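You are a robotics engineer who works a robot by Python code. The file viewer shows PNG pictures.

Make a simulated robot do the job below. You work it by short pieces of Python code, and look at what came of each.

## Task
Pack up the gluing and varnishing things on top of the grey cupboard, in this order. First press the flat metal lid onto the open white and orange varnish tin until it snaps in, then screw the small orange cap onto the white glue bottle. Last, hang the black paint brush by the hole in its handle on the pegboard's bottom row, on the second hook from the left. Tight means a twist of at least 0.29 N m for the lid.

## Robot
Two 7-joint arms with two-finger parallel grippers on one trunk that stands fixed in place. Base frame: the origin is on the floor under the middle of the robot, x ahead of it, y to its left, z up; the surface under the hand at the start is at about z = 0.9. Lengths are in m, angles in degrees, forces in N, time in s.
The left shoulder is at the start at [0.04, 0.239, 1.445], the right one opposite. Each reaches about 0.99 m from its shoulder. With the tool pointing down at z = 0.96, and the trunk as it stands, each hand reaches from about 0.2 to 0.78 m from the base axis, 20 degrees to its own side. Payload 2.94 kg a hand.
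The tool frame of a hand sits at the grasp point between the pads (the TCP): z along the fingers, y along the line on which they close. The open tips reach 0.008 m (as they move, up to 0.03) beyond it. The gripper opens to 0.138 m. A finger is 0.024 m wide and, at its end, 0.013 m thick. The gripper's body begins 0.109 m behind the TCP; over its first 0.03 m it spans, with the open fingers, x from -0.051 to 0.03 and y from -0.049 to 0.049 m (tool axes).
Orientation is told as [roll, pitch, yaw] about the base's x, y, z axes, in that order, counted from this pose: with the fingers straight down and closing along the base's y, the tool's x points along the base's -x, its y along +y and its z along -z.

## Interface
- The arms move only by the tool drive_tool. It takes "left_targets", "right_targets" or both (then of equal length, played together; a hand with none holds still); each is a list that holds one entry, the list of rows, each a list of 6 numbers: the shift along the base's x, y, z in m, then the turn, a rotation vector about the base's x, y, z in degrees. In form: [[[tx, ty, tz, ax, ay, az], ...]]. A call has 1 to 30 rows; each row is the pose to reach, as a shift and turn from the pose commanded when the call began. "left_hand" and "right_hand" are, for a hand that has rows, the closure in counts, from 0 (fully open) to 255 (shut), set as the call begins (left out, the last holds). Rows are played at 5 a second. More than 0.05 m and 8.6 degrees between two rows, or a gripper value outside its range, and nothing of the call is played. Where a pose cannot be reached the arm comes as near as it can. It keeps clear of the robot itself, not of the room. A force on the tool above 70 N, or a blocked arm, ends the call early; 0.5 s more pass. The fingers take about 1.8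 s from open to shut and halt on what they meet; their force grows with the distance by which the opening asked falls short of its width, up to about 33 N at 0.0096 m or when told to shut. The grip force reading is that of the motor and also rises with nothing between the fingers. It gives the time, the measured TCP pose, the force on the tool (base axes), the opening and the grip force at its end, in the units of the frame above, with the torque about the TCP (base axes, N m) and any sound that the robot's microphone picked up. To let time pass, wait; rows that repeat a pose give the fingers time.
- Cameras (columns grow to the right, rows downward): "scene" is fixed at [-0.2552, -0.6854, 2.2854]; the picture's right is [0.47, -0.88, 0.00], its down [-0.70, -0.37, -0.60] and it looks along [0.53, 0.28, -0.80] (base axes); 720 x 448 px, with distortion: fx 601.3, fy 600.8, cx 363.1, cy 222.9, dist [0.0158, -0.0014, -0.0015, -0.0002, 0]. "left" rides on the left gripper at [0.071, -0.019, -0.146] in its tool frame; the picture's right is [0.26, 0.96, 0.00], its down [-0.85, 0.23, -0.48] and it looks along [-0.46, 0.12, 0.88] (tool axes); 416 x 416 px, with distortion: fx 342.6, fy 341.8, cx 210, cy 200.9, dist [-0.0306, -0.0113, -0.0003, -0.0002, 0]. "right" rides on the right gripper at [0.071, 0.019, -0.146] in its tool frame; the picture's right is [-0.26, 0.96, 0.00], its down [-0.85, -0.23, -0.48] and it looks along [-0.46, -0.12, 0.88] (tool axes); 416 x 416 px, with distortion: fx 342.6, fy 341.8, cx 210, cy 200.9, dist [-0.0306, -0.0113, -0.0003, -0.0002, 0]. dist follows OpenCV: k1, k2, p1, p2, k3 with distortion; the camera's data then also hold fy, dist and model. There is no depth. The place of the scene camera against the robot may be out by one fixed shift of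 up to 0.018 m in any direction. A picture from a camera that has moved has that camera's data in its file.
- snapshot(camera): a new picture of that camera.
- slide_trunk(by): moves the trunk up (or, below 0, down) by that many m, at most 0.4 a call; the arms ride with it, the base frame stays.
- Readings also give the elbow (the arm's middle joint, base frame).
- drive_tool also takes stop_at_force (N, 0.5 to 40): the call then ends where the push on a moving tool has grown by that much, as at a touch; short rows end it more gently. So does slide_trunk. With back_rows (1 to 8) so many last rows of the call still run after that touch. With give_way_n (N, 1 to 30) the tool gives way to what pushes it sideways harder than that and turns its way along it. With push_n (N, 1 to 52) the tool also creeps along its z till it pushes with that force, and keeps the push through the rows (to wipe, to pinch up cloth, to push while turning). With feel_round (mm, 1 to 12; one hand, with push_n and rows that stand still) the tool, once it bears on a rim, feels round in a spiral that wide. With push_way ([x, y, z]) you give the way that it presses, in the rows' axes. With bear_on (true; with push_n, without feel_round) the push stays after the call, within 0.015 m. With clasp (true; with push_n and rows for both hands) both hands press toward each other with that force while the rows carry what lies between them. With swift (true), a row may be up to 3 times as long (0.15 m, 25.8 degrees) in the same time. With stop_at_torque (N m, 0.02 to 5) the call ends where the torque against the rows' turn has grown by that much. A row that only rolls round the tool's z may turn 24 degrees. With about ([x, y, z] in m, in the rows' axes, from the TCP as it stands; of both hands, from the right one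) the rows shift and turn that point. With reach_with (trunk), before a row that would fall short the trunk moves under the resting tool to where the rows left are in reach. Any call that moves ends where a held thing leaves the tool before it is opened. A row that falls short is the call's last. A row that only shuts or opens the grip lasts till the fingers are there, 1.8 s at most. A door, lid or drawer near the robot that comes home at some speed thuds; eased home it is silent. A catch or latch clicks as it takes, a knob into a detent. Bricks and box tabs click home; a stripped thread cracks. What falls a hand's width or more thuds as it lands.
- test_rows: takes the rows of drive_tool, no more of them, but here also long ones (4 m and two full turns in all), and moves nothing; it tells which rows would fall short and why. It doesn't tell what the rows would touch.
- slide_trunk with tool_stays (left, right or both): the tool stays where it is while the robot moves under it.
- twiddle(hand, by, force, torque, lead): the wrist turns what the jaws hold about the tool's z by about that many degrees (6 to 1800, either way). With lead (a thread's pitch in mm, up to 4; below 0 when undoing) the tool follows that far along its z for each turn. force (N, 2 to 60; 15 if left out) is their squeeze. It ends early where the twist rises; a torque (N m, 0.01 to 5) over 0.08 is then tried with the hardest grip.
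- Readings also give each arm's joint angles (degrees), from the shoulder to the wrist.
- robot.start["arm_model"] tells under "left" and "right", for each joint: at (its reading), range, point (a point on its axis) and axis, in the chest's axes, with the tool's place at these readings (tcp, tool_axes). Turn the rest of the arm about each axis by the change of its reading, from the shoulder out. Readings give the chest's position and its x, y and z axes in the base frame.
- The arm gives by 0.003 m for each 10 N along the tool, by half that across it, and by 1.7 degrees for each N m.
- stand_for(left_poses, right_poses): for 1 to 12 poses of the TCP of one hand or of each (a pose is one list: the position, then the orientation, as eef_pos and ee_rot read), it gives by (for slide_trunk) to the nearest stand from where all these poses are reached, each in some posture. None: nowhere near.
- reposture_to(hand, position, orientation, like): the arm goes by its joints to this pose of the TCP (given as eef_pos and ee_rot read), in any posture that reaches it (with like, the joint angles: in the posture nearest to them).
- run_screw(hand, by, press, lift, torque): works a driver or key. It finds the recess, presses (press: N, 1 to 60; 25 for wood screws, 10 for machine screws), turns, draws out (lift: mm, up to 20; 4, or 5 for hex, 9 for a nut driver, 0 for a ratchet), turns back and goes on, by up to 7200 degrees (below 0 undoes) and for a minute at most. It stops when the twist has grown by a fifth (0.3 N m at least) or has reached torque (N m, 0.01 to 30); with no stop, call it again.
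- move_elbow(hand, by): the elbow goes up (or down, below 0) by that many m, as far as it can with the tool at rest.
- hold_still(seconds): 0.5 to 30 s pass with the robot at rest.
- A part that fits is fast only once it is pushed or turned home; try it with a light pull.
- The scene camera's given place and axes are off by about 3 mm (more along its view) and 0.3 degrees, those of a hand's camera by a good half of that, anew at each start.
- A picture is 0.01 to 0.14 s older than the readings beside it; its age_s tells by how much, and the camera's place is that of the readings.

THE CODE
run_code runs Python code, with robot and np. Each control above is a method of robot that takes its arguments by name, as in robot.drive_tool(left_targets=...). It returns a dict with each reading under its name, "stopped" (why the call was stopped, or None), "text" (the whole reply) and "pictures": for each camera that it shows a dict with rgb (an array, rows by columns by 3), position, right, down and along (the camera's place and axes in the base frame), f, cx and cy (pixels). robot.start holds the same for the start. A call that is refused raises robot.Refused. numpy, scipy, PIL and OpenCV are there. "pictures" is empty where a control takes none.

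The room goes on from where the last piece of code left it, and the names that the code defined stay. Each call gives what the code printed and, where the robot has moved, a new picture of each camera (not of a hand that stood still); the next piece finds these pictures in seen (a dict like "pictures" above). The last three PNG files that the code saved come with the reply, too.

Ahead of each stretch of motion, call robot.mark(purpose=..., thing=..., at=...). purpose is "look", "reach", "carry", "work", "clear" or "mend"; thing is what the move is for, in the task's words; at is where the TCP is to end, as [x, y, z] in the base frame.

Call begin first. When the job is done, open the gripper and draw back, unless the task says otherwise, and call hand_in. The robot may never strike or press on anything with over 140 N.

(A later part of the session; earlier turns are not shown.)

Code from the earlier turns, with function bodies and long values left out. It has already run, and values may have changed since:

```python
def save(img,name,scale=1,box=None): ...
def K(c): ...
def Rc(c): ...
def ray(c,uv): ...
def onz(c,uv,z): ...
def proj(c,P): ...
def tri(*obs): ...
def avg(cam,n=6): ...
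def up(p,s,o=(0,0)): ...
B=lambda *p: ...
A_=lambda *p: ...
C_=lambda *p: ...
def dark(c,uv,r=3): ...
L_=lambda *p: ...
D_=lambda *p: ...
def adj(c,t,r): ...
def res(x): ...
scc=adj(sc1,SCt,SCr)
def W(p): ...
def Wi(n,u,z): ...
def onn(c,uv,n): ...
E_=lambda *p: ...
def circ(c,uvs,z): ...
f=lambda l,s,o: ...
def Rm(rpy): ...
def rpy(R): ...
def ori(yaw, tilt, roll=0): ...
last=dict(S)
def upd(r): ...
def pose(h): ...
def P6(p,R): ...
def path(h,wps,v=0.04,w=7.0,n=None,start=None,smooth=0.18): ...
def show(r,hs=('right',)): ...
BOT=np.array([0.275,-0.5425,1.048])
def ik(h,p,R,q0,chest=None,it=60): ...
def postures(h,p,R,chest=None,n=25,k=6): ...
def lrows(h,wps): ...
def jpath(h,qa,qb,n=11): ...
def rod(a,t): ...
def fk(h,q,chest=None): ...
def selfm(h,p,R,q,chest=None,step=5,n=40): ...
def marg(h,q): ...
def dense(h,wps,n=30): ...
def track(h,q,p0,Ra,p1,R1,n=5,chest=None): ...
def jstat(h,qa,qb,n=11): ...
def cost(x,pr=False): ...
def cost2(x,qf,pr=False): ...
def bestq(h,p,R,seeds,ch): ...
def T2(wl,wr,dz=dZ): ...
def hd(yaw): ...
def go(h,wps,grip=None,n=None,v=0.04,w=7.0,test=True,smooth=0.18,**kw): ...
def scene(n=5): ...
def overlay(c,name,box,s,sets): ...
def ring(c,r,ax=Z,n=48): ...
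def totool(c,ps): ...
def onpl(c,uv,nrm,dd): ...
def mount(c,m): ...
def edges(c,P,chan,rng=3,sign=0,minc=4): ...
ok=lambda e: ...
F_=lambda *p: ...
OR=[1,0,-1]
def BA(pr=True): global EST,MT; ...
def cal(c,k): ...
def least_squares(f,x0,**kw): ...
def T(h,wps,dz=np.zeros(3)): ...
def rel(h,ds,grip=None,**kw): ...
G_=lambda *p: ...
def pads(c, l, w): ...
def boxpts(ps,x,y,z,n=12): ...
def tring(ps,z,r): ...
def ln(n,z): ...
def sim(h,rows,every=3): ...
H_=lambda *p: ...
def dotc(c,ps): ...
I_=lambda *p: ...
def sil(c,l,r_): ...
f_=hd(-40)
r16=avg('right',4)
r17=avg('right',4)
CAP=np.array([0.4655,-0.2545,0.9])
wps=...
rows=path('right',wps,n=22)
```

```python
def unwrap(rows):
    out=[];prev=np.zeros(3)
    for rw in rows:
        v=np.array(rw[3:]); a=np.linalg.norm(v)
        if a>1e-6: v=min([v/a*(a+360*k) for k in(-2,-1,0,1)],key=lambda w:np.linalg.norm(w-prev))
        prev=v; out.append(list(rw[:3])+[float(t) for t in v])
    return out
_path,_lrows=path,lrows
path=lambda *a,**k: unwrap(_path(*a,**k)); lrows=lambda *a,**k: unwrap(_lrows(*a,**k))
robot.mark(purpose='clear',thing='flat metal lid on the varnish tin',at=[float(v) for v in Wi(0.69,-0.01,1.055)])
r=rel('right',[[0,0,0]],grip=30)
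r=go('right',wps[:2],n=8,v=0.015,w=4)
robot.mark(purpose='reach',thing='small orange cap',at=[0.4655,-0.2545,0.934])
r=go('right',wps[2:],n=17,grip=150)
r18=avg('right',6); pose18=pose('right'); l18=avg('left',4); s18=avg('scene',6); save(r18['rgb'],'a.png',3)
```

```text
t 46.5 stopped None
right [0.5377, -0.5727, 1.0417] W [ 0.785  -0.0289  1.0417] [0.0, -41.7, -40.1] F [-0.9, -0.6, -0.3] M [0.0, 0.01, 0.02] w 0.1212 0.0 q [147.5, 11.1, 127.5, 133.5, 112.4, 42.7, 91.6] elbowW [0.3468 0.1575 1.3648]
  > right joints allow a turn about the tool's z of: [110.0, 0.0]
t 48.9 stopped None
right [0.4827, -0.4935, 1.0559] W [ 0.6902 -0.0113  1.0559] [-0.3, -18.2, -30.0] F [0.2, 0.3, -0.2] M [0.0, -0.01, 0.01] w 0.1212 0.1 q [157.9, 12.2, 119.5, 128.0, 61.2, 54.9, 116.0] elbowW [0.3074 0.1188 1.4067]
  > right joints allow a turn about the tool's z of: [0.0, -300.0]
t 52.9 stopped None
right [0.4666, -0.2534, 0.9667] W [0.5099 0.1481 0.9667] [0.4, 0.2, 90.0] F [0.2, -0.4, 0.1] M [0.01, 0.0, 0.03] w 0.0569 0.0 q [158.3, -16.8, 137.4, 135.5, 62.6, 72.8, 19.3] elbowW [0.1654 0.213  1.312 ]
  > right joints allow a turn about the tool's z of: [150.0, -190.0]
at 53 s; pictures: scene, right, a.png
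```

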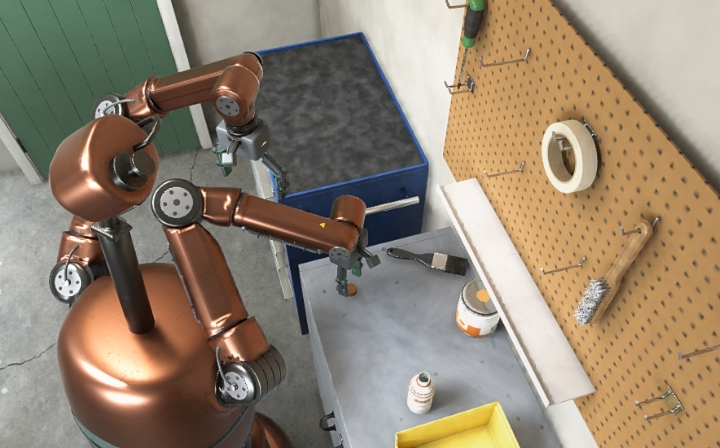

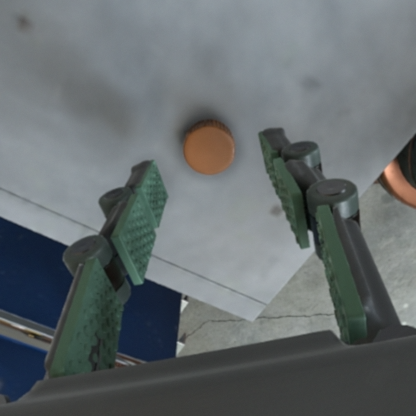

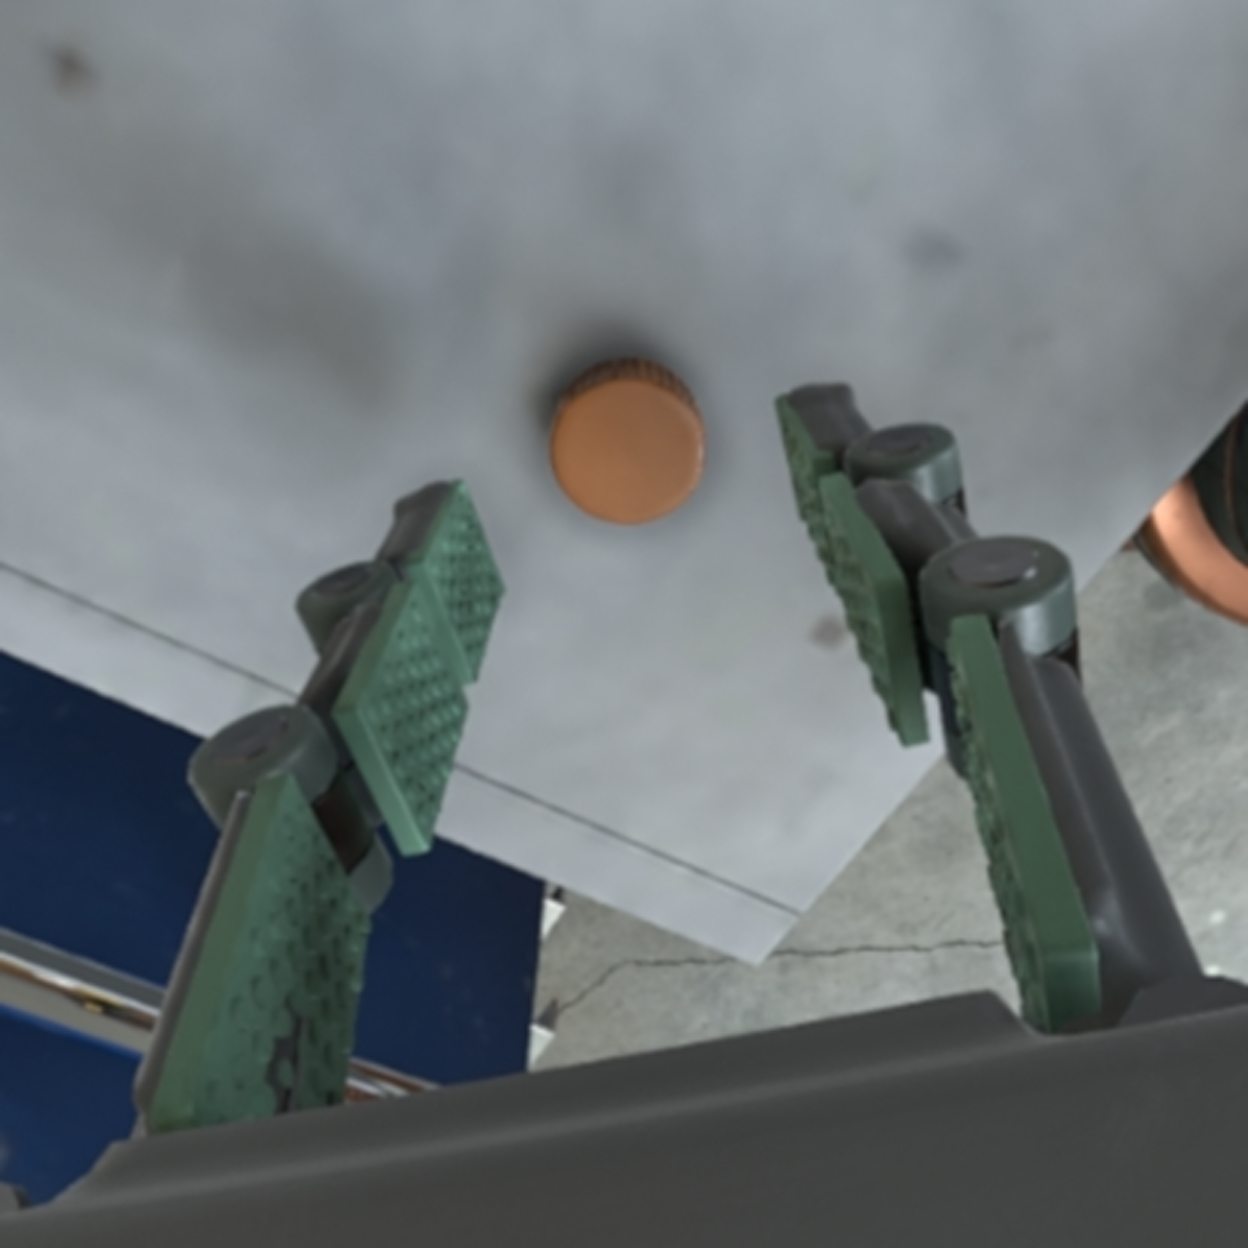

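```python
p18,R18=pose18
px,e=pads(totool(r18,pose18),[(C_(463,479),-1,1),(C_(506,589),-1,-1),(C_(776,400),1,1),(C_(800,517),1,-1)],0.0569); print(px,e)
c0=circ(r18,[C_(551,452),C_(628,378),C_(705,450),C_(628,524)],0.915); e=ok(edges(r18,ring(c0[0],c0[1],n=24),OR,2,-1)); a=circ(r18,e,0.915); print(c0,a,R18.T@(a[0]-p18))
print('s2',onz(r18,dark(r18,C_(70,68),8),0.9),'corner',onz(r18,C_(757,966),0.9))
print(fk('right',last['right_joint angles'])[:2])
overlay(r18,'a.png',(140,100,290,210),8,[(ring(a[0],a[1]),(255,0,0)),(ring(a[0]-[0,0,.015],a[1]),(0,0,255))])
save(s18['rgb'],'b.png',12,(440,265,520,350))
```

```text
[0.0019 0.0017 0.0284] [ 0.4 -0.1 -0.4  0.  -0.2 -0.3  0.1  0.4]
(array([ 0.4656, -0.2559,  0.915 ]), np.float64(0.0155), np.float64(0.0)) (array([ 0.4655, -0.2561,  0.915 ]), np.float64(0.0156), np.float64(0.0002)) [0.0025 0.0007 0.0517]
s2 [ 0.5472 -0.3512  0.9   ] corner [ 0.4716 -0.0902  0.9   ]
(array([ 0.4662, -0.254 ,  0.9656]), array([[ 0.0012, -1.    , -0.0061],
       [-1.    , -0.0012, -0.005 ],
       [ 0.005 ,  0.0061, -1.    ]]))
at 53 s; pictures: a.png, b.png
```

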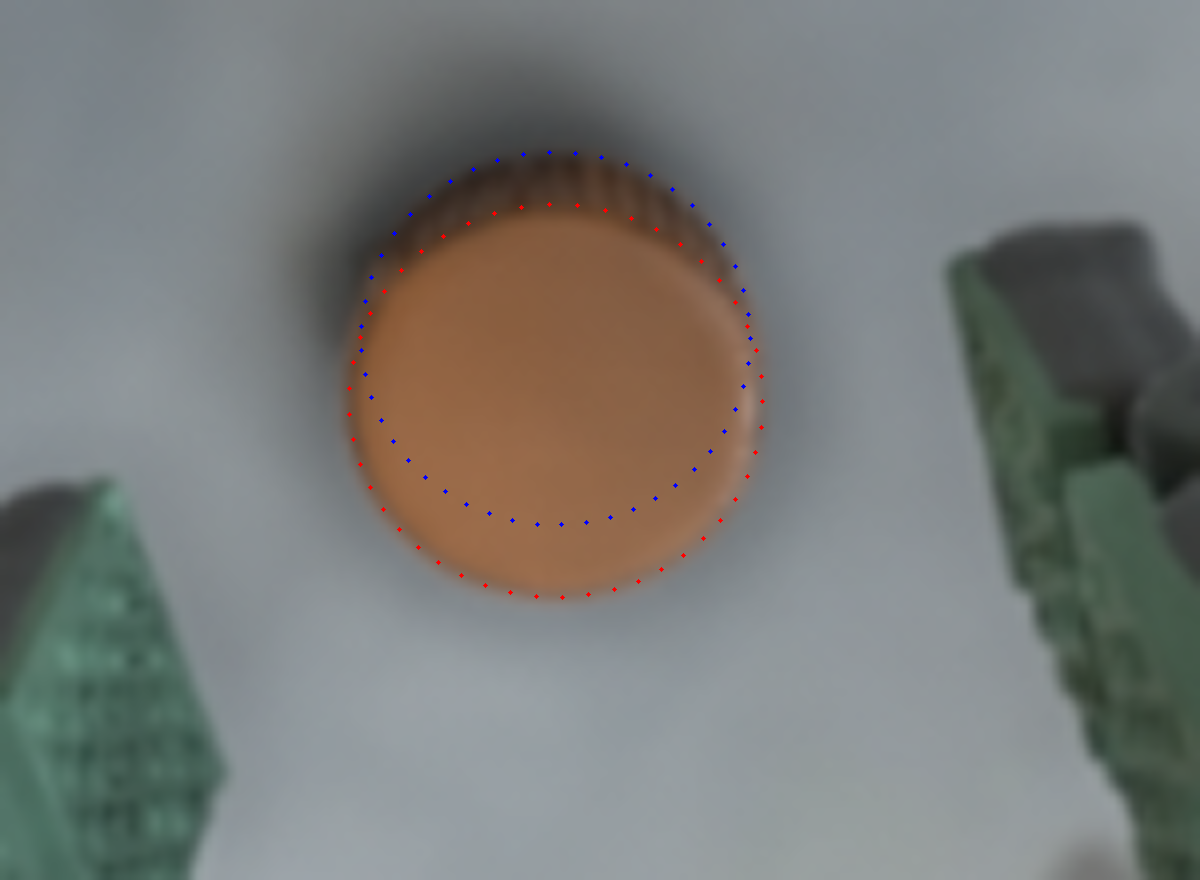

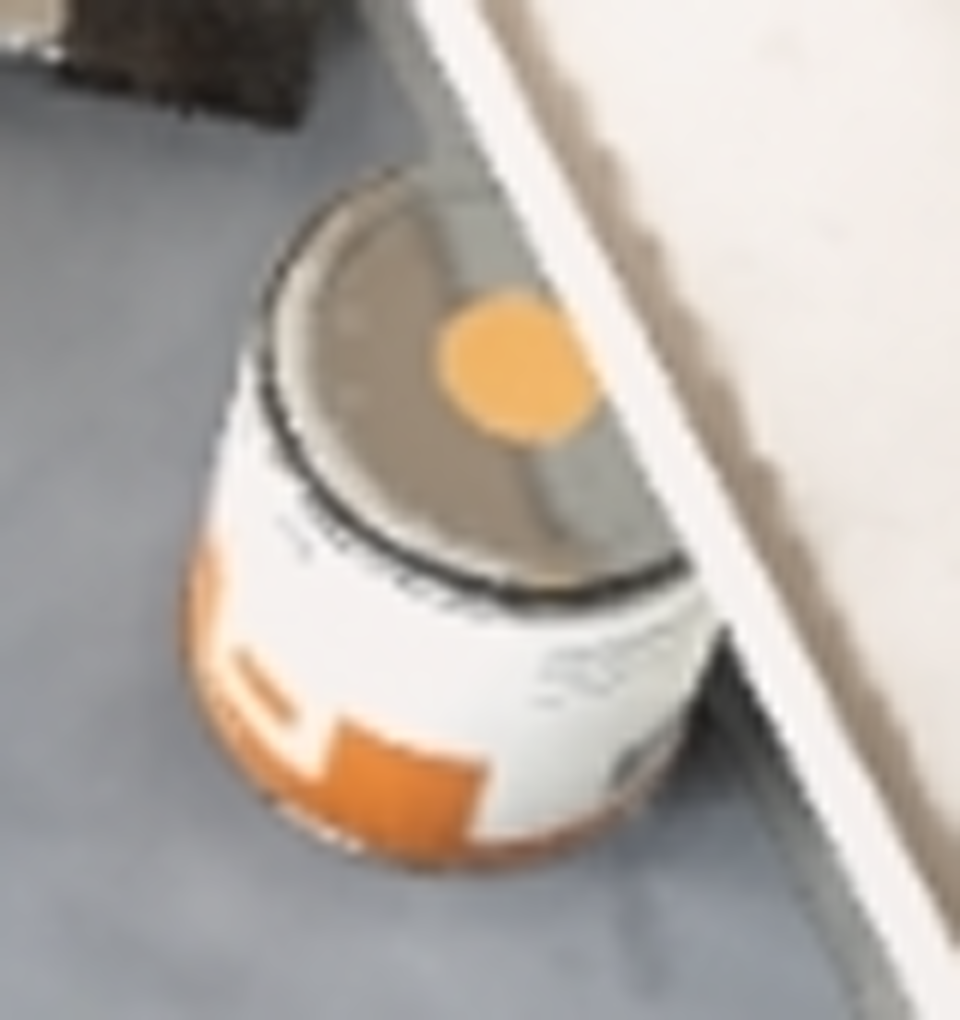

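```python
r=go('right',[(p18+[0.0008,-0.0008,-0.0327],ori(90,0))],n=4,grip=172)
r=rel('right',[[0,0,0]],grip=225)
r19=avg('right',6); pose19=pose('right'); l19=avg('left',4); save(r19['rgb'],'a.png',8,(140,100,290,220)); save(l19['rgb'],'b.png',8,(0,10,120,110))
```

```text
t 54.2 stopped None
right [0.466, -0.2546, 0.9348] W [0.5103 0.1468 0.9348] [0.0, 0.1, 90.1] F [0.0, 0.1, -0.3] M [0.0, 0.03, -0.02] w 0.0448 0.1 q [155.8, -17.0, 140.9, 137.7, 68.4, 69.4, 16.7] elbowW [0.1769 0.2185 1.3022]
  > right joints allow a turn about the tool's z of: [150.0, -190.0]
t 55.1 stopped None
right [0.4665, -0.2546, 0.9344] W [0.5107 0.1472 0.9344] [0.0, 0.1, 90.1] F [-0.7, -0.1, 0.4] M [-0.02, 0.02, 0.0] w 0.0312 32.7 q [155.8, -17.0, 140.9, 137.7, 68.4, 69.4, 16.7] elbowW [0.1769 0.2185 1.3022]
  > right joints allow a turn about the tool's z of: [150.0, -190.0]
at 55 s; pictures: scene, right, a.png, b.png
```

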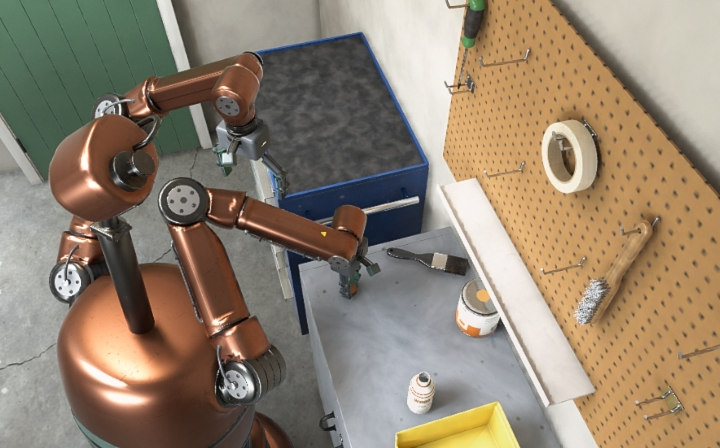

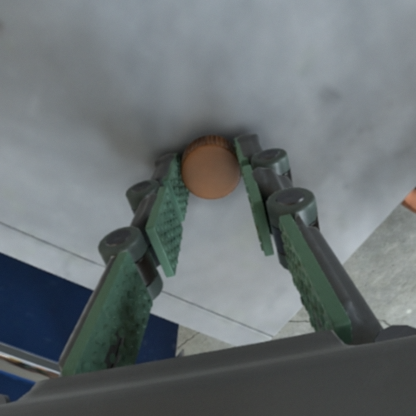

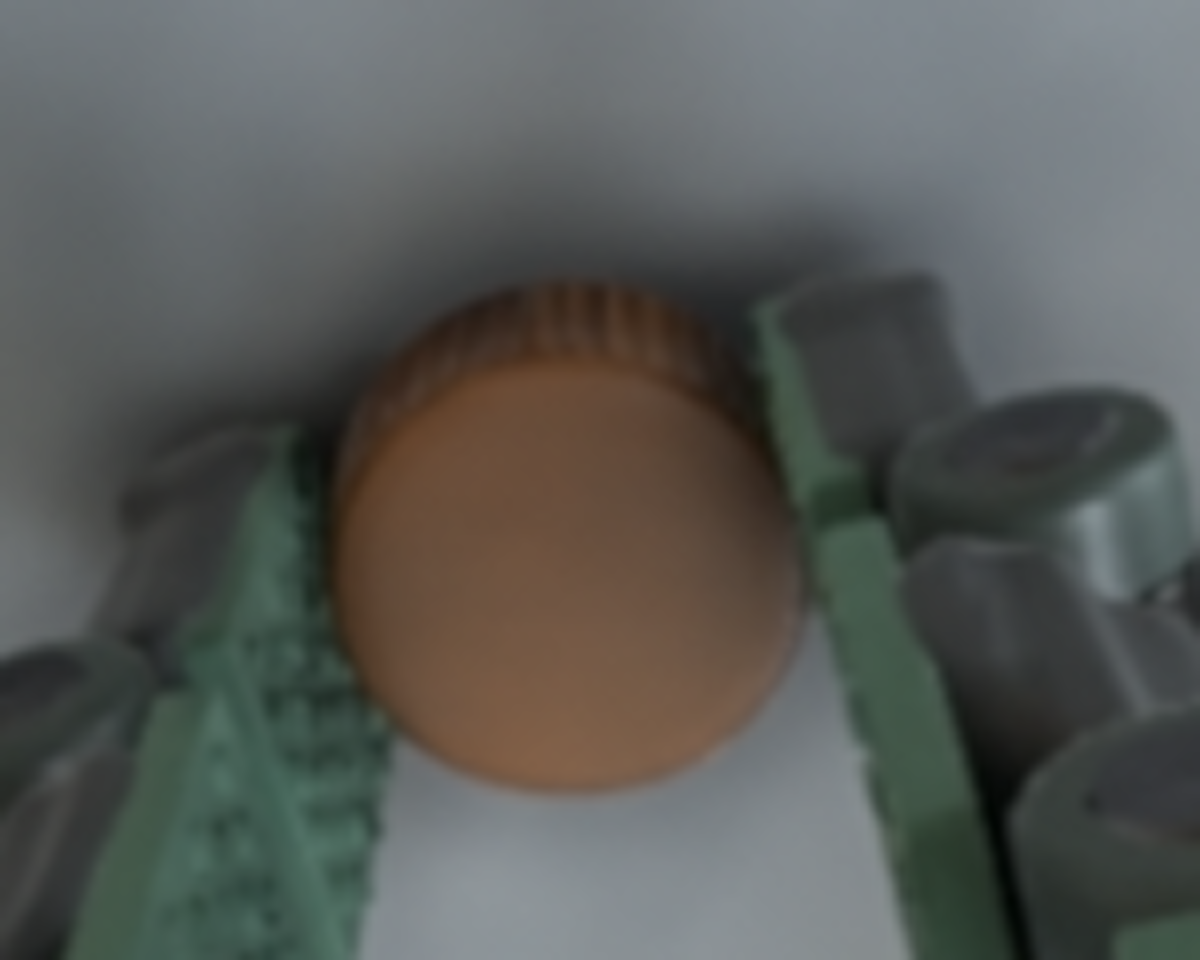

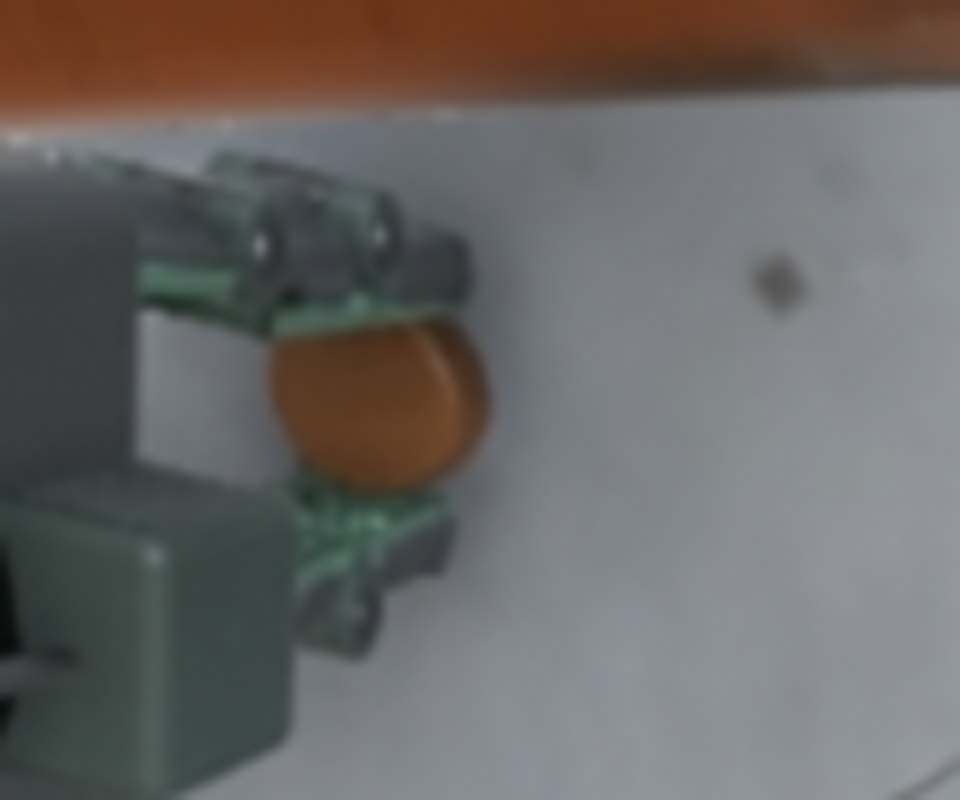

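```python
p19,R19=pose19
c0=circ(r19,[up(p,8,(140,100)) for p in[(332,570),(570,352),(808,570),(570,797)]],0.915); CAPT=R19.T@(c0[0]-p19); print(c0,CAPT)
RB=ori(-88,72); BH=np.array([0.275,-0.5425,0.978]); LG=BH-0.011*RB[:,2]
def both(wl,wr,n,smooth=0.18):
    return dict(left_targets=[path('left',wl,n=n,smooth=smooth)],right_targets=[path('right',wr,n=n,smooth=smooth)])
wr=[(p19+[0,0,0.05],ori(100,0)),(Wi(0.585,0.03,1.09),ori(150,0)),(np.array([0.275,-0.5425,1.115]),ori(230,0))]
wl=[([0.43,-0.08,1.17],ori(-25,20)),([0.37,-0.24,1.06],ori(-62,52)),(LG-0.09*RB[:,2],RB)]
a=both(wl,wr,28); 
rr=path('right',wr,n=22); a['right_targets']=[rr+[rr[-1]]*6]
print(robot.test_rows(**a)['text']); sim('right',a['right_targets'][0]); sim('left',a['left_targets'][0])
for k in a: d=np.diff(np.array(a[k][0]),axis=0); print(np.linalg.norm(d[:,:3],axis=1).max(),np.linalg.norm(d[:,3:],axis=1).max())
```

```text
(array([ 0.4657, -0.2562,  0.915 ]), np.float64(0.0157), np.float64(0.0001)) [0.0016 0.0008 0.0194]
left hand would fall short: row 4 (row 4: the arm would meet the other arm; short by 0.008 m and 3.0 degrees; another posture of the arm reaches the last pose; with reach_with the robot looks for a place from which the rows are in reach)
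right hand would fall short: row 4 (row 4: the arm would meet the other arm; short by 0.014 m and 4.0 degrees; another posture of the arm reaches the last pose; with reach_with the robot looks for a place from which the rows are in reach)
2 [161. -13. 136. 134.  58.  72.   6.] tcp [0.517 0.138 0.993] wr [0.517 0.138 1.25 ] hub [0.472 0.042 1.25 ] elb [0.17 0.2  1.34] 0.0
5 [164.  -3. 130. 130.  47.  71. -16.] tcp [0.548 0.088 1.037] wr [0.548 0.088 1.294] hub [ 0.502 -0.006  1.294] elb [0.21 0.16 1.39] 0.0
8 [167.   8. 126. 123.  36.  70. -36.] tcp [0.579 0.039 1.082] wr [0.579 0.039 1.339] hub [ 0.535 -0.056  1.339] elb [0.24 0.1  1.43] 0.0
11 [170.  13. 121. 123.  29.  69. -60.] tcp [ 0.583 -0.017  1.095] wr [ 0.583 -0.017  1.352] hub [ 0.534 -0.11   1.352] elb [0.25 0.07 1.45] 0.0
14 [170.  16. 113. 124.  27.  69. -88.] tcp [ 0.581 -0.076  1.102] wr [ 0.581 -0.076  1.359] hub [ 0.521 -0.161  1.359] elb [0.26 0.05 1.46] 0.0
17 [ 170.   20.  105.  123.   24.   68. -116.] tcp [ 0.579 -0.134  1.108] wr [ 0.579 -0.134  1.365] hub [ 0.509 -0.212  1.365] elb [0.28 0.03 1.47] 0.0
20 [ 170.   24.   99.  121.   22.   68. -140.] tcp [ 0.577 -0.186  1.114] wr [ 0.577 -0.186  1.371] hub [ 0.5   -0.256  1.371] elb [0.3  0.01 1.47] 0.0
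23 [ 170.   25.   98.  121.   22.   68. -143.] tcp [ 0.577 -0.192  1.115] wr [ 0.577 -0.192  1.372] hub [ 0.499 -0.262  1.372] elb [0.3  0.   1.47] 0.0
26 [ 170.   25.   98.  121.   22.   68. -143.] tcp [ 0.577 -0.192  1.115] wr [ 0.577 -0.192  1.372] hub [ 0.499 -0.262  1.372] elb [0.3  0.   1.47] 0.0
27 [ 170.   25.   98.  121.   22.   68. -143.] tcp [ 0.577 -0.192  1.115] wr [ 0.577 -0.192  1.372] hub [ 0.499 -0.262  1.372] elb [0.3  0.   1.47] 0.0
2 [ 133.   40.  -65.   80.  -60.  110. -109.] tcp [0.34  0.27  1.231] wr [0.316 0.257 1.486] hub [0.373 0.345 1.496] elb [0.08 0.47 1.34] 0.0
5 [ 131.   41.  -64.   90.  -67.  101. -113.] tcp [0.354 0.255 1.193] wr [0.293 0.229 1.442] hub [0.358 0.308 1.465] elb [0.08 0.48 1.33] 0.0
8 [ 129.   40.  -62.  100.  -74.   92. -115.] tcp [0.37  0.226 1.158] wr [0.27  0.203 1.393] hub [0.341 0.27  1.43 ] elb [0.09 0.49 1.32] 0.0
11 [ 126.   38.  -61.  108.  -83.   82. -115.] tcp [0.39  0.183 1.126] wr [0.25  0.181 1.342] hub [0.326 0.234 1.391] elb [0.1  0.49 1.3 ] 0.0
14 [ 123.   35.  -62.  115.  -95.   72. -114.] tcp [0.41  0.138 1.094] wr [0.239 0.163 1.284] hub [0.315 0.201 1.347] elb [0.12 0.49 1.28] 0.0
17 [ 120.   30.  -64.  119. -110.   64. -113.] tcp [0.431 0.088 1.065] wr [0.239 0.146 1.225] hub [0.309 0.168 1.301] elb [0.15 0.48 1.26] 0.0
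20 [ 117.   22.  -66.  117. -122.   56. -111.] tcp [0.456 0.021 1.044] wr [0.259 0.118 1.179] hub [0.323 0.131 1.261] elb [0.19 0.46 1.23] 0.0
23 [ 114.   13.  -68.  112. -134.   48. -112.] tcp [ 0.481 -0.053  1.027] wr [0.29  0.081 1.134] hub [0.347 0.091 1.222] elb [0.22 0.42 1.19] 0.0
26 [ 111.    5.  -70.  104. -143.   39. -114.] tcp [ 0.504 -0.118  1.011] wr [0.324 0.046 1.094] hub [0.376 0.057 1.184] elb [0.25 0.38 1.15] 0.0
27 [ 111.    4.  -70.  103. -144.   37. -114.] tcp [ 0.507 -0.126  1.009] wr [0.329 0.041 1.089] hub [0.38  0.053 1.18 ] elb [0.25 0.38 1.14] 0.0
0.026679478959279242 4.677940560221103
0.026009423776526326 6.995027014164276
at 55 s; pictures: scene
```

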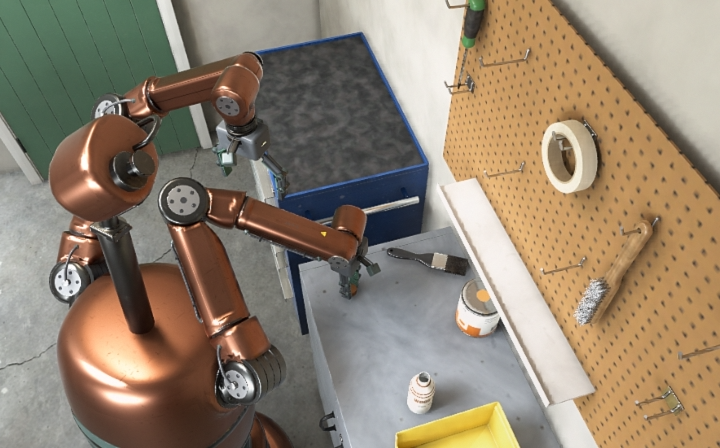

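```python
rl=path('left',wl,n=21); a=dict(right_targets=[rr+[rr[-1]]*8],left_targets=[[[0.]*6]*9+rl])
t=robot.test_rows(**a)['text']; print(t)
if 'every row' in t:
    robot.mark(purpose='carry',thing='small orange cap',at=[0.275,-0.5425,1.085])
    r=upd(robot.drive_tool(**a,left_hand=75)); show(r,('right','left'))
    r20=avg('right',6); pose20=pose('right'); l20=avg('left',6); posel20=pose('left'); save(r20['rgb'],'a.png',6,(120,40,300,220)); save(l20['rgb'],'b.png',3)
```

```text
every row is in reach
t 62.1 stopped None
right [0.275, -0.5423, 1.1154] W [ 0.5769 -0.192   1.1154] [-0.3, 0.1, -130.0] F [-1.0, -0.7, 0.8] M [-0.02, 0.0, -0.01] w 0.0312 32.8 q [161.9, 22.5, 93.2, 121.6, 28.6, 73.0, -151.5] elbowW [0.3276 0.0469 1.4507]
left [0.2713, -0.4481, 1.0112] W [ 0.508  -0.1277  1.0112] [0.5, -71.7, -88.4] F [0.3, 0.1, 0.0] M [0.01, 0.04, 0.03] w 0.0978 0.2 q [117.6, 5.2, -73.4, 103.4, -146.2, 35.1, -104.5] elbowW [0.2497 0.3653 1.1876]
  > left joints allow a turn about the tool's z of: [110.0, -150.0]
  > right joints allow a turn about the tool's z of: [70.0, -30.0]
at 62 s; pictures: scene, right, left, a.png, b.png
```

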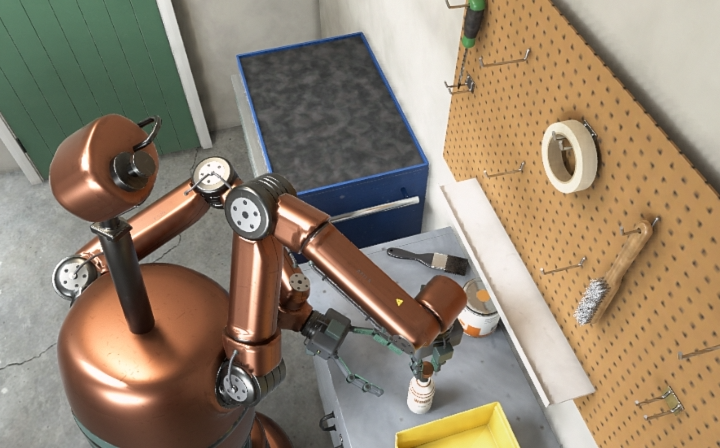

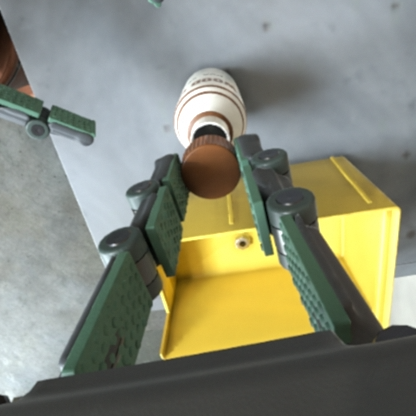

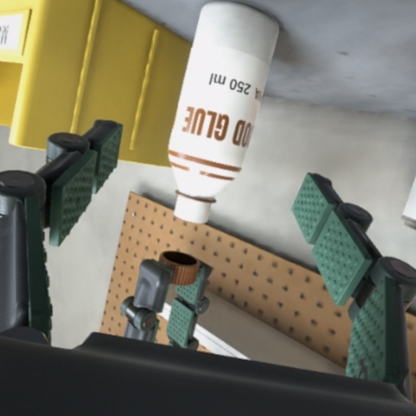

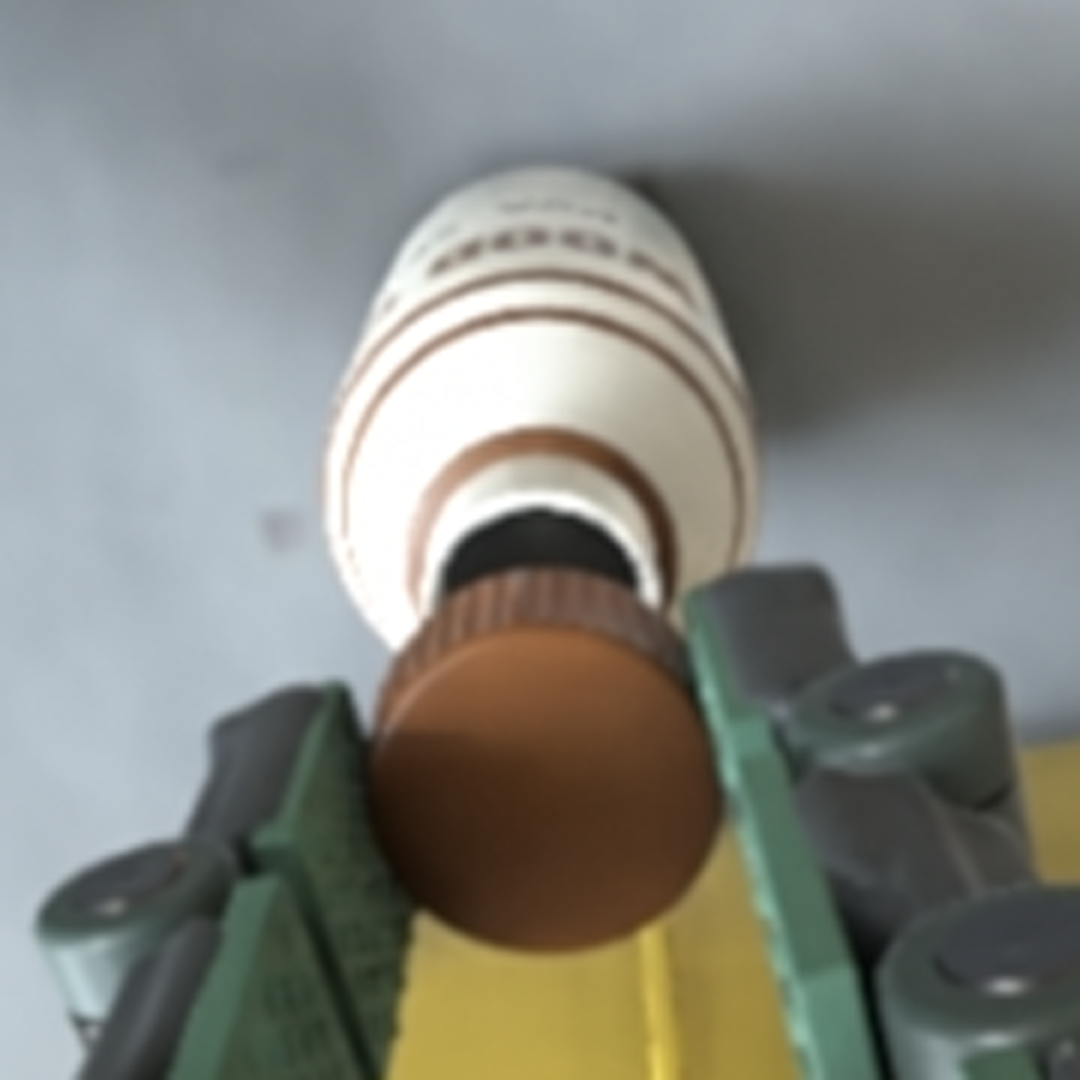

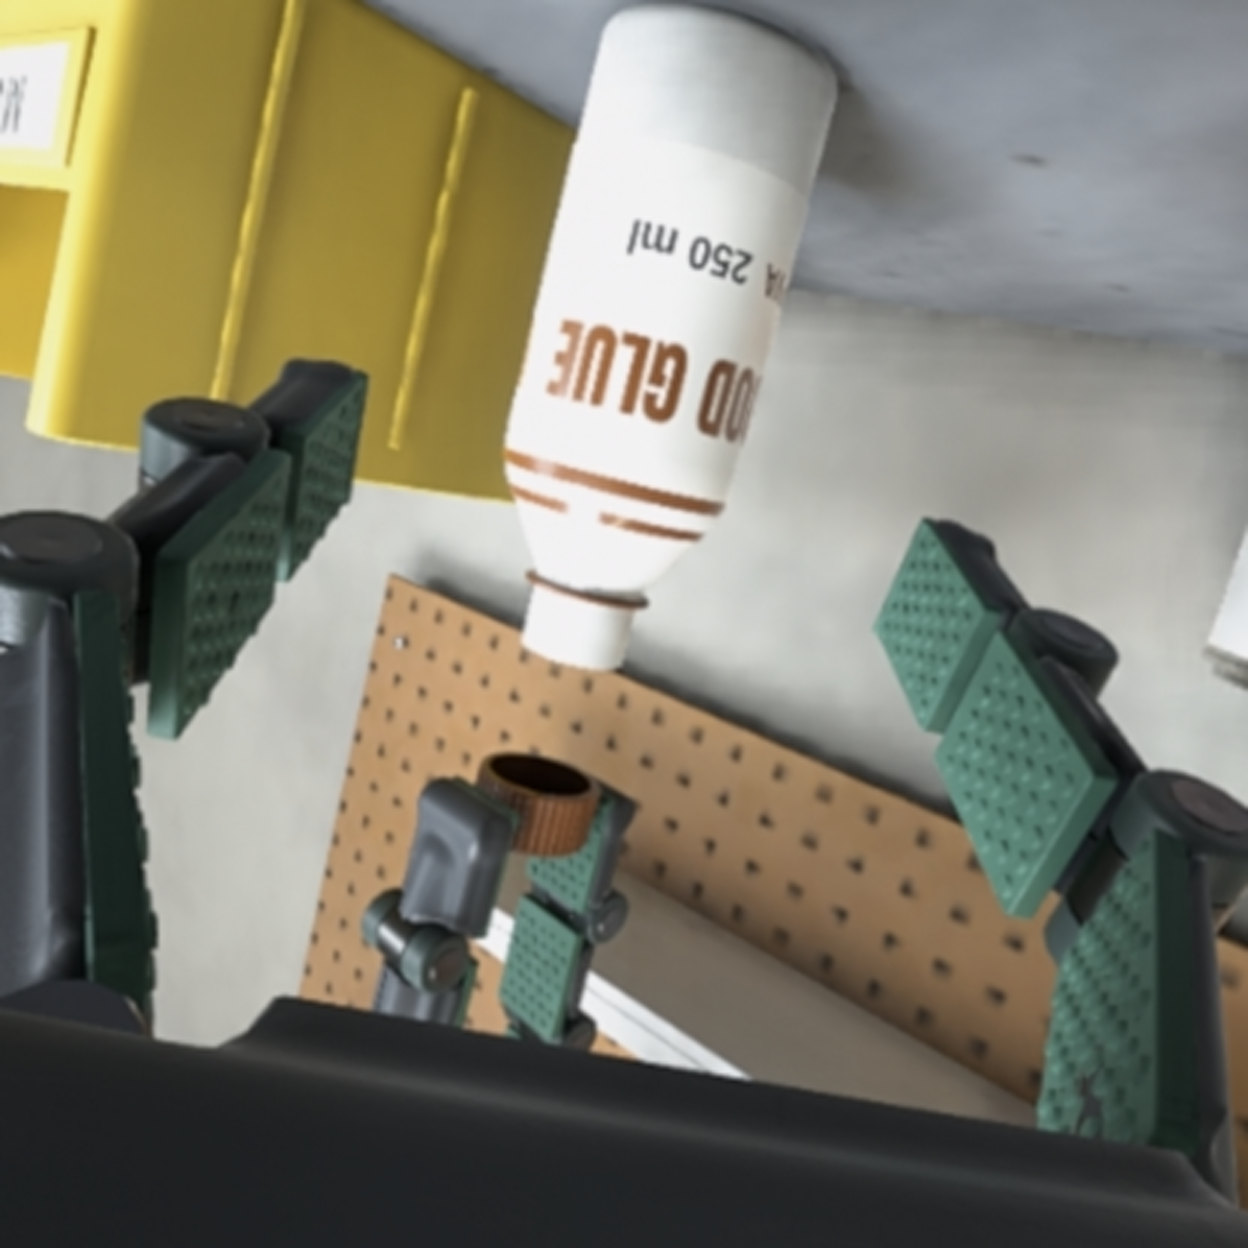

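```python
J_=lambda *p: up(p,6,(120,40))
ringr=[J_(*p) for p in[(408,580),(425,500),(475,446),(545,427),(615,448),(663,502),(679,570)]]
o,a_,h=sil(l20,[C_(590,80),C_(555,230),C_(515,410)],[C_(826,140),C_(786,300),C_(740,460)]); print('left sil',[o+R_/np.sin(h)*hd(np.degrees(a_)) for R_ in(0.0285,0.0295)])
for z in(1.03,1.035,1.04): print(circ(r20,ringr,z))
a=circ(r20,ringr,1.035); q,e=tri((r20,proj(r20,a[0])[0]),(l20,C_(587,587))); print('ring',q,e)
print('scene',tri((scc,up((480,238),14,(390,360))),(l20,C_(574,652))))
p20,R20=pose20; cb=p20+R20@(CAPT+[0,0,0.015]); print('cap bottom',cb,onpl(l20,C_(540,776),[0,1,0],cb[1]),'neck top',onpl(l20,C_(573,652),[0,1,0],q[1]),'ring',onpl(l20,C_(587,587),[0,1,0],q[1]))
pl,Rl=posel20
pxl,e=pads(totool(l20,posel20),[(C_(368,372),-1,1),(C_(351,500),-1,-1),(C_(925,518),1,1),(C_(874,626),1,-1)],0.0978); print(pxl,e)
for tot in(90,180,300):
    print(tot,robot.test_rows(right_targets=[[[0,0,-0.03,0,0,0]]+[[0,0,-0.03,0,0,-float(t)] for t in np.linspace(0,tot,16)[1:]]])['text'])
```

```text
left sil [array([ 0.2766, -0.5431,  0.9878]), array([ 0.2776, -0.5521,  0.9878])]
(array([ 0.2765, -0.5421,  1.03  ]), np.float64(0.0157), np.float64(0.0002))
(array([ 0.2778, -0.5412,  1.035 ]), np.float64(0.0154), np.float64(0.0001))
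(array([ 0.2791, -0.5403,  1.04  ]), np.float64(0.0151), np.float64(0.0001))
ring [ 0.2759 -0.5424  1.028 ] [0.0001, 0.0001]
scene (array([ 0.2765, -0.5419,  1.045 ]), [0.0001, 0.0001])
cap bottom [ 0.2765 -0.5414  1.081 ] [ 0.2758 -0.5414  1.079 ] neck top [ 0.2764 -0.5424  1.0452] ring [ 0.2758 -0.5424  1.0281]
[0.0046 0.0004 0.0207] [ 0.4  0.4 -0.4 -0.2 -0.3 -0.5  0.4  0.3]
90 every row is in reach
180 every row is in reach
300 every row is in reach
at 62 s; pictures: scene
```

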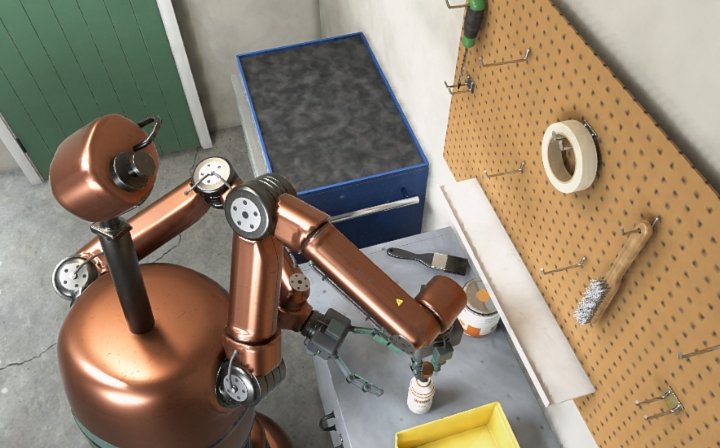

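```python
BH=np.array([0.2760,-0.5424,0.978]); LG=BH-0.011*RB[:,2]
robot.mark(purpose='reach',thing='white glue bottle',at=[float(v) for v in LG])
r=go('left',[(LG,RB)],n=7,grip=110)
l21=avg('left',6); posel21=pose('left'); r21=avg('right',4); save(l21['rgb'],'b.png',3); save(r21['rgb'],'a.png',3)
```

```text
t 63.9 stopped None
left [0.2755, -0.5312, 0.9794] W [ 0.5695 -0.1838  0.9794] [-0.4, -72.3, -87.6] F [0.7, 0.6, -0.1] M [-0.02, -0.01, 0.01] w 0.0784 0.1 q [118.8, -6.6, -76.0, 84.9, -147.3, 27.7, -106.0] elbowW [0.2737 0.2941 1.1622]
  > left joints allow a turn about the tool's z of: [100.0, -130.0]
at 64 s; pictures: scene, left, b.png, a.png
```

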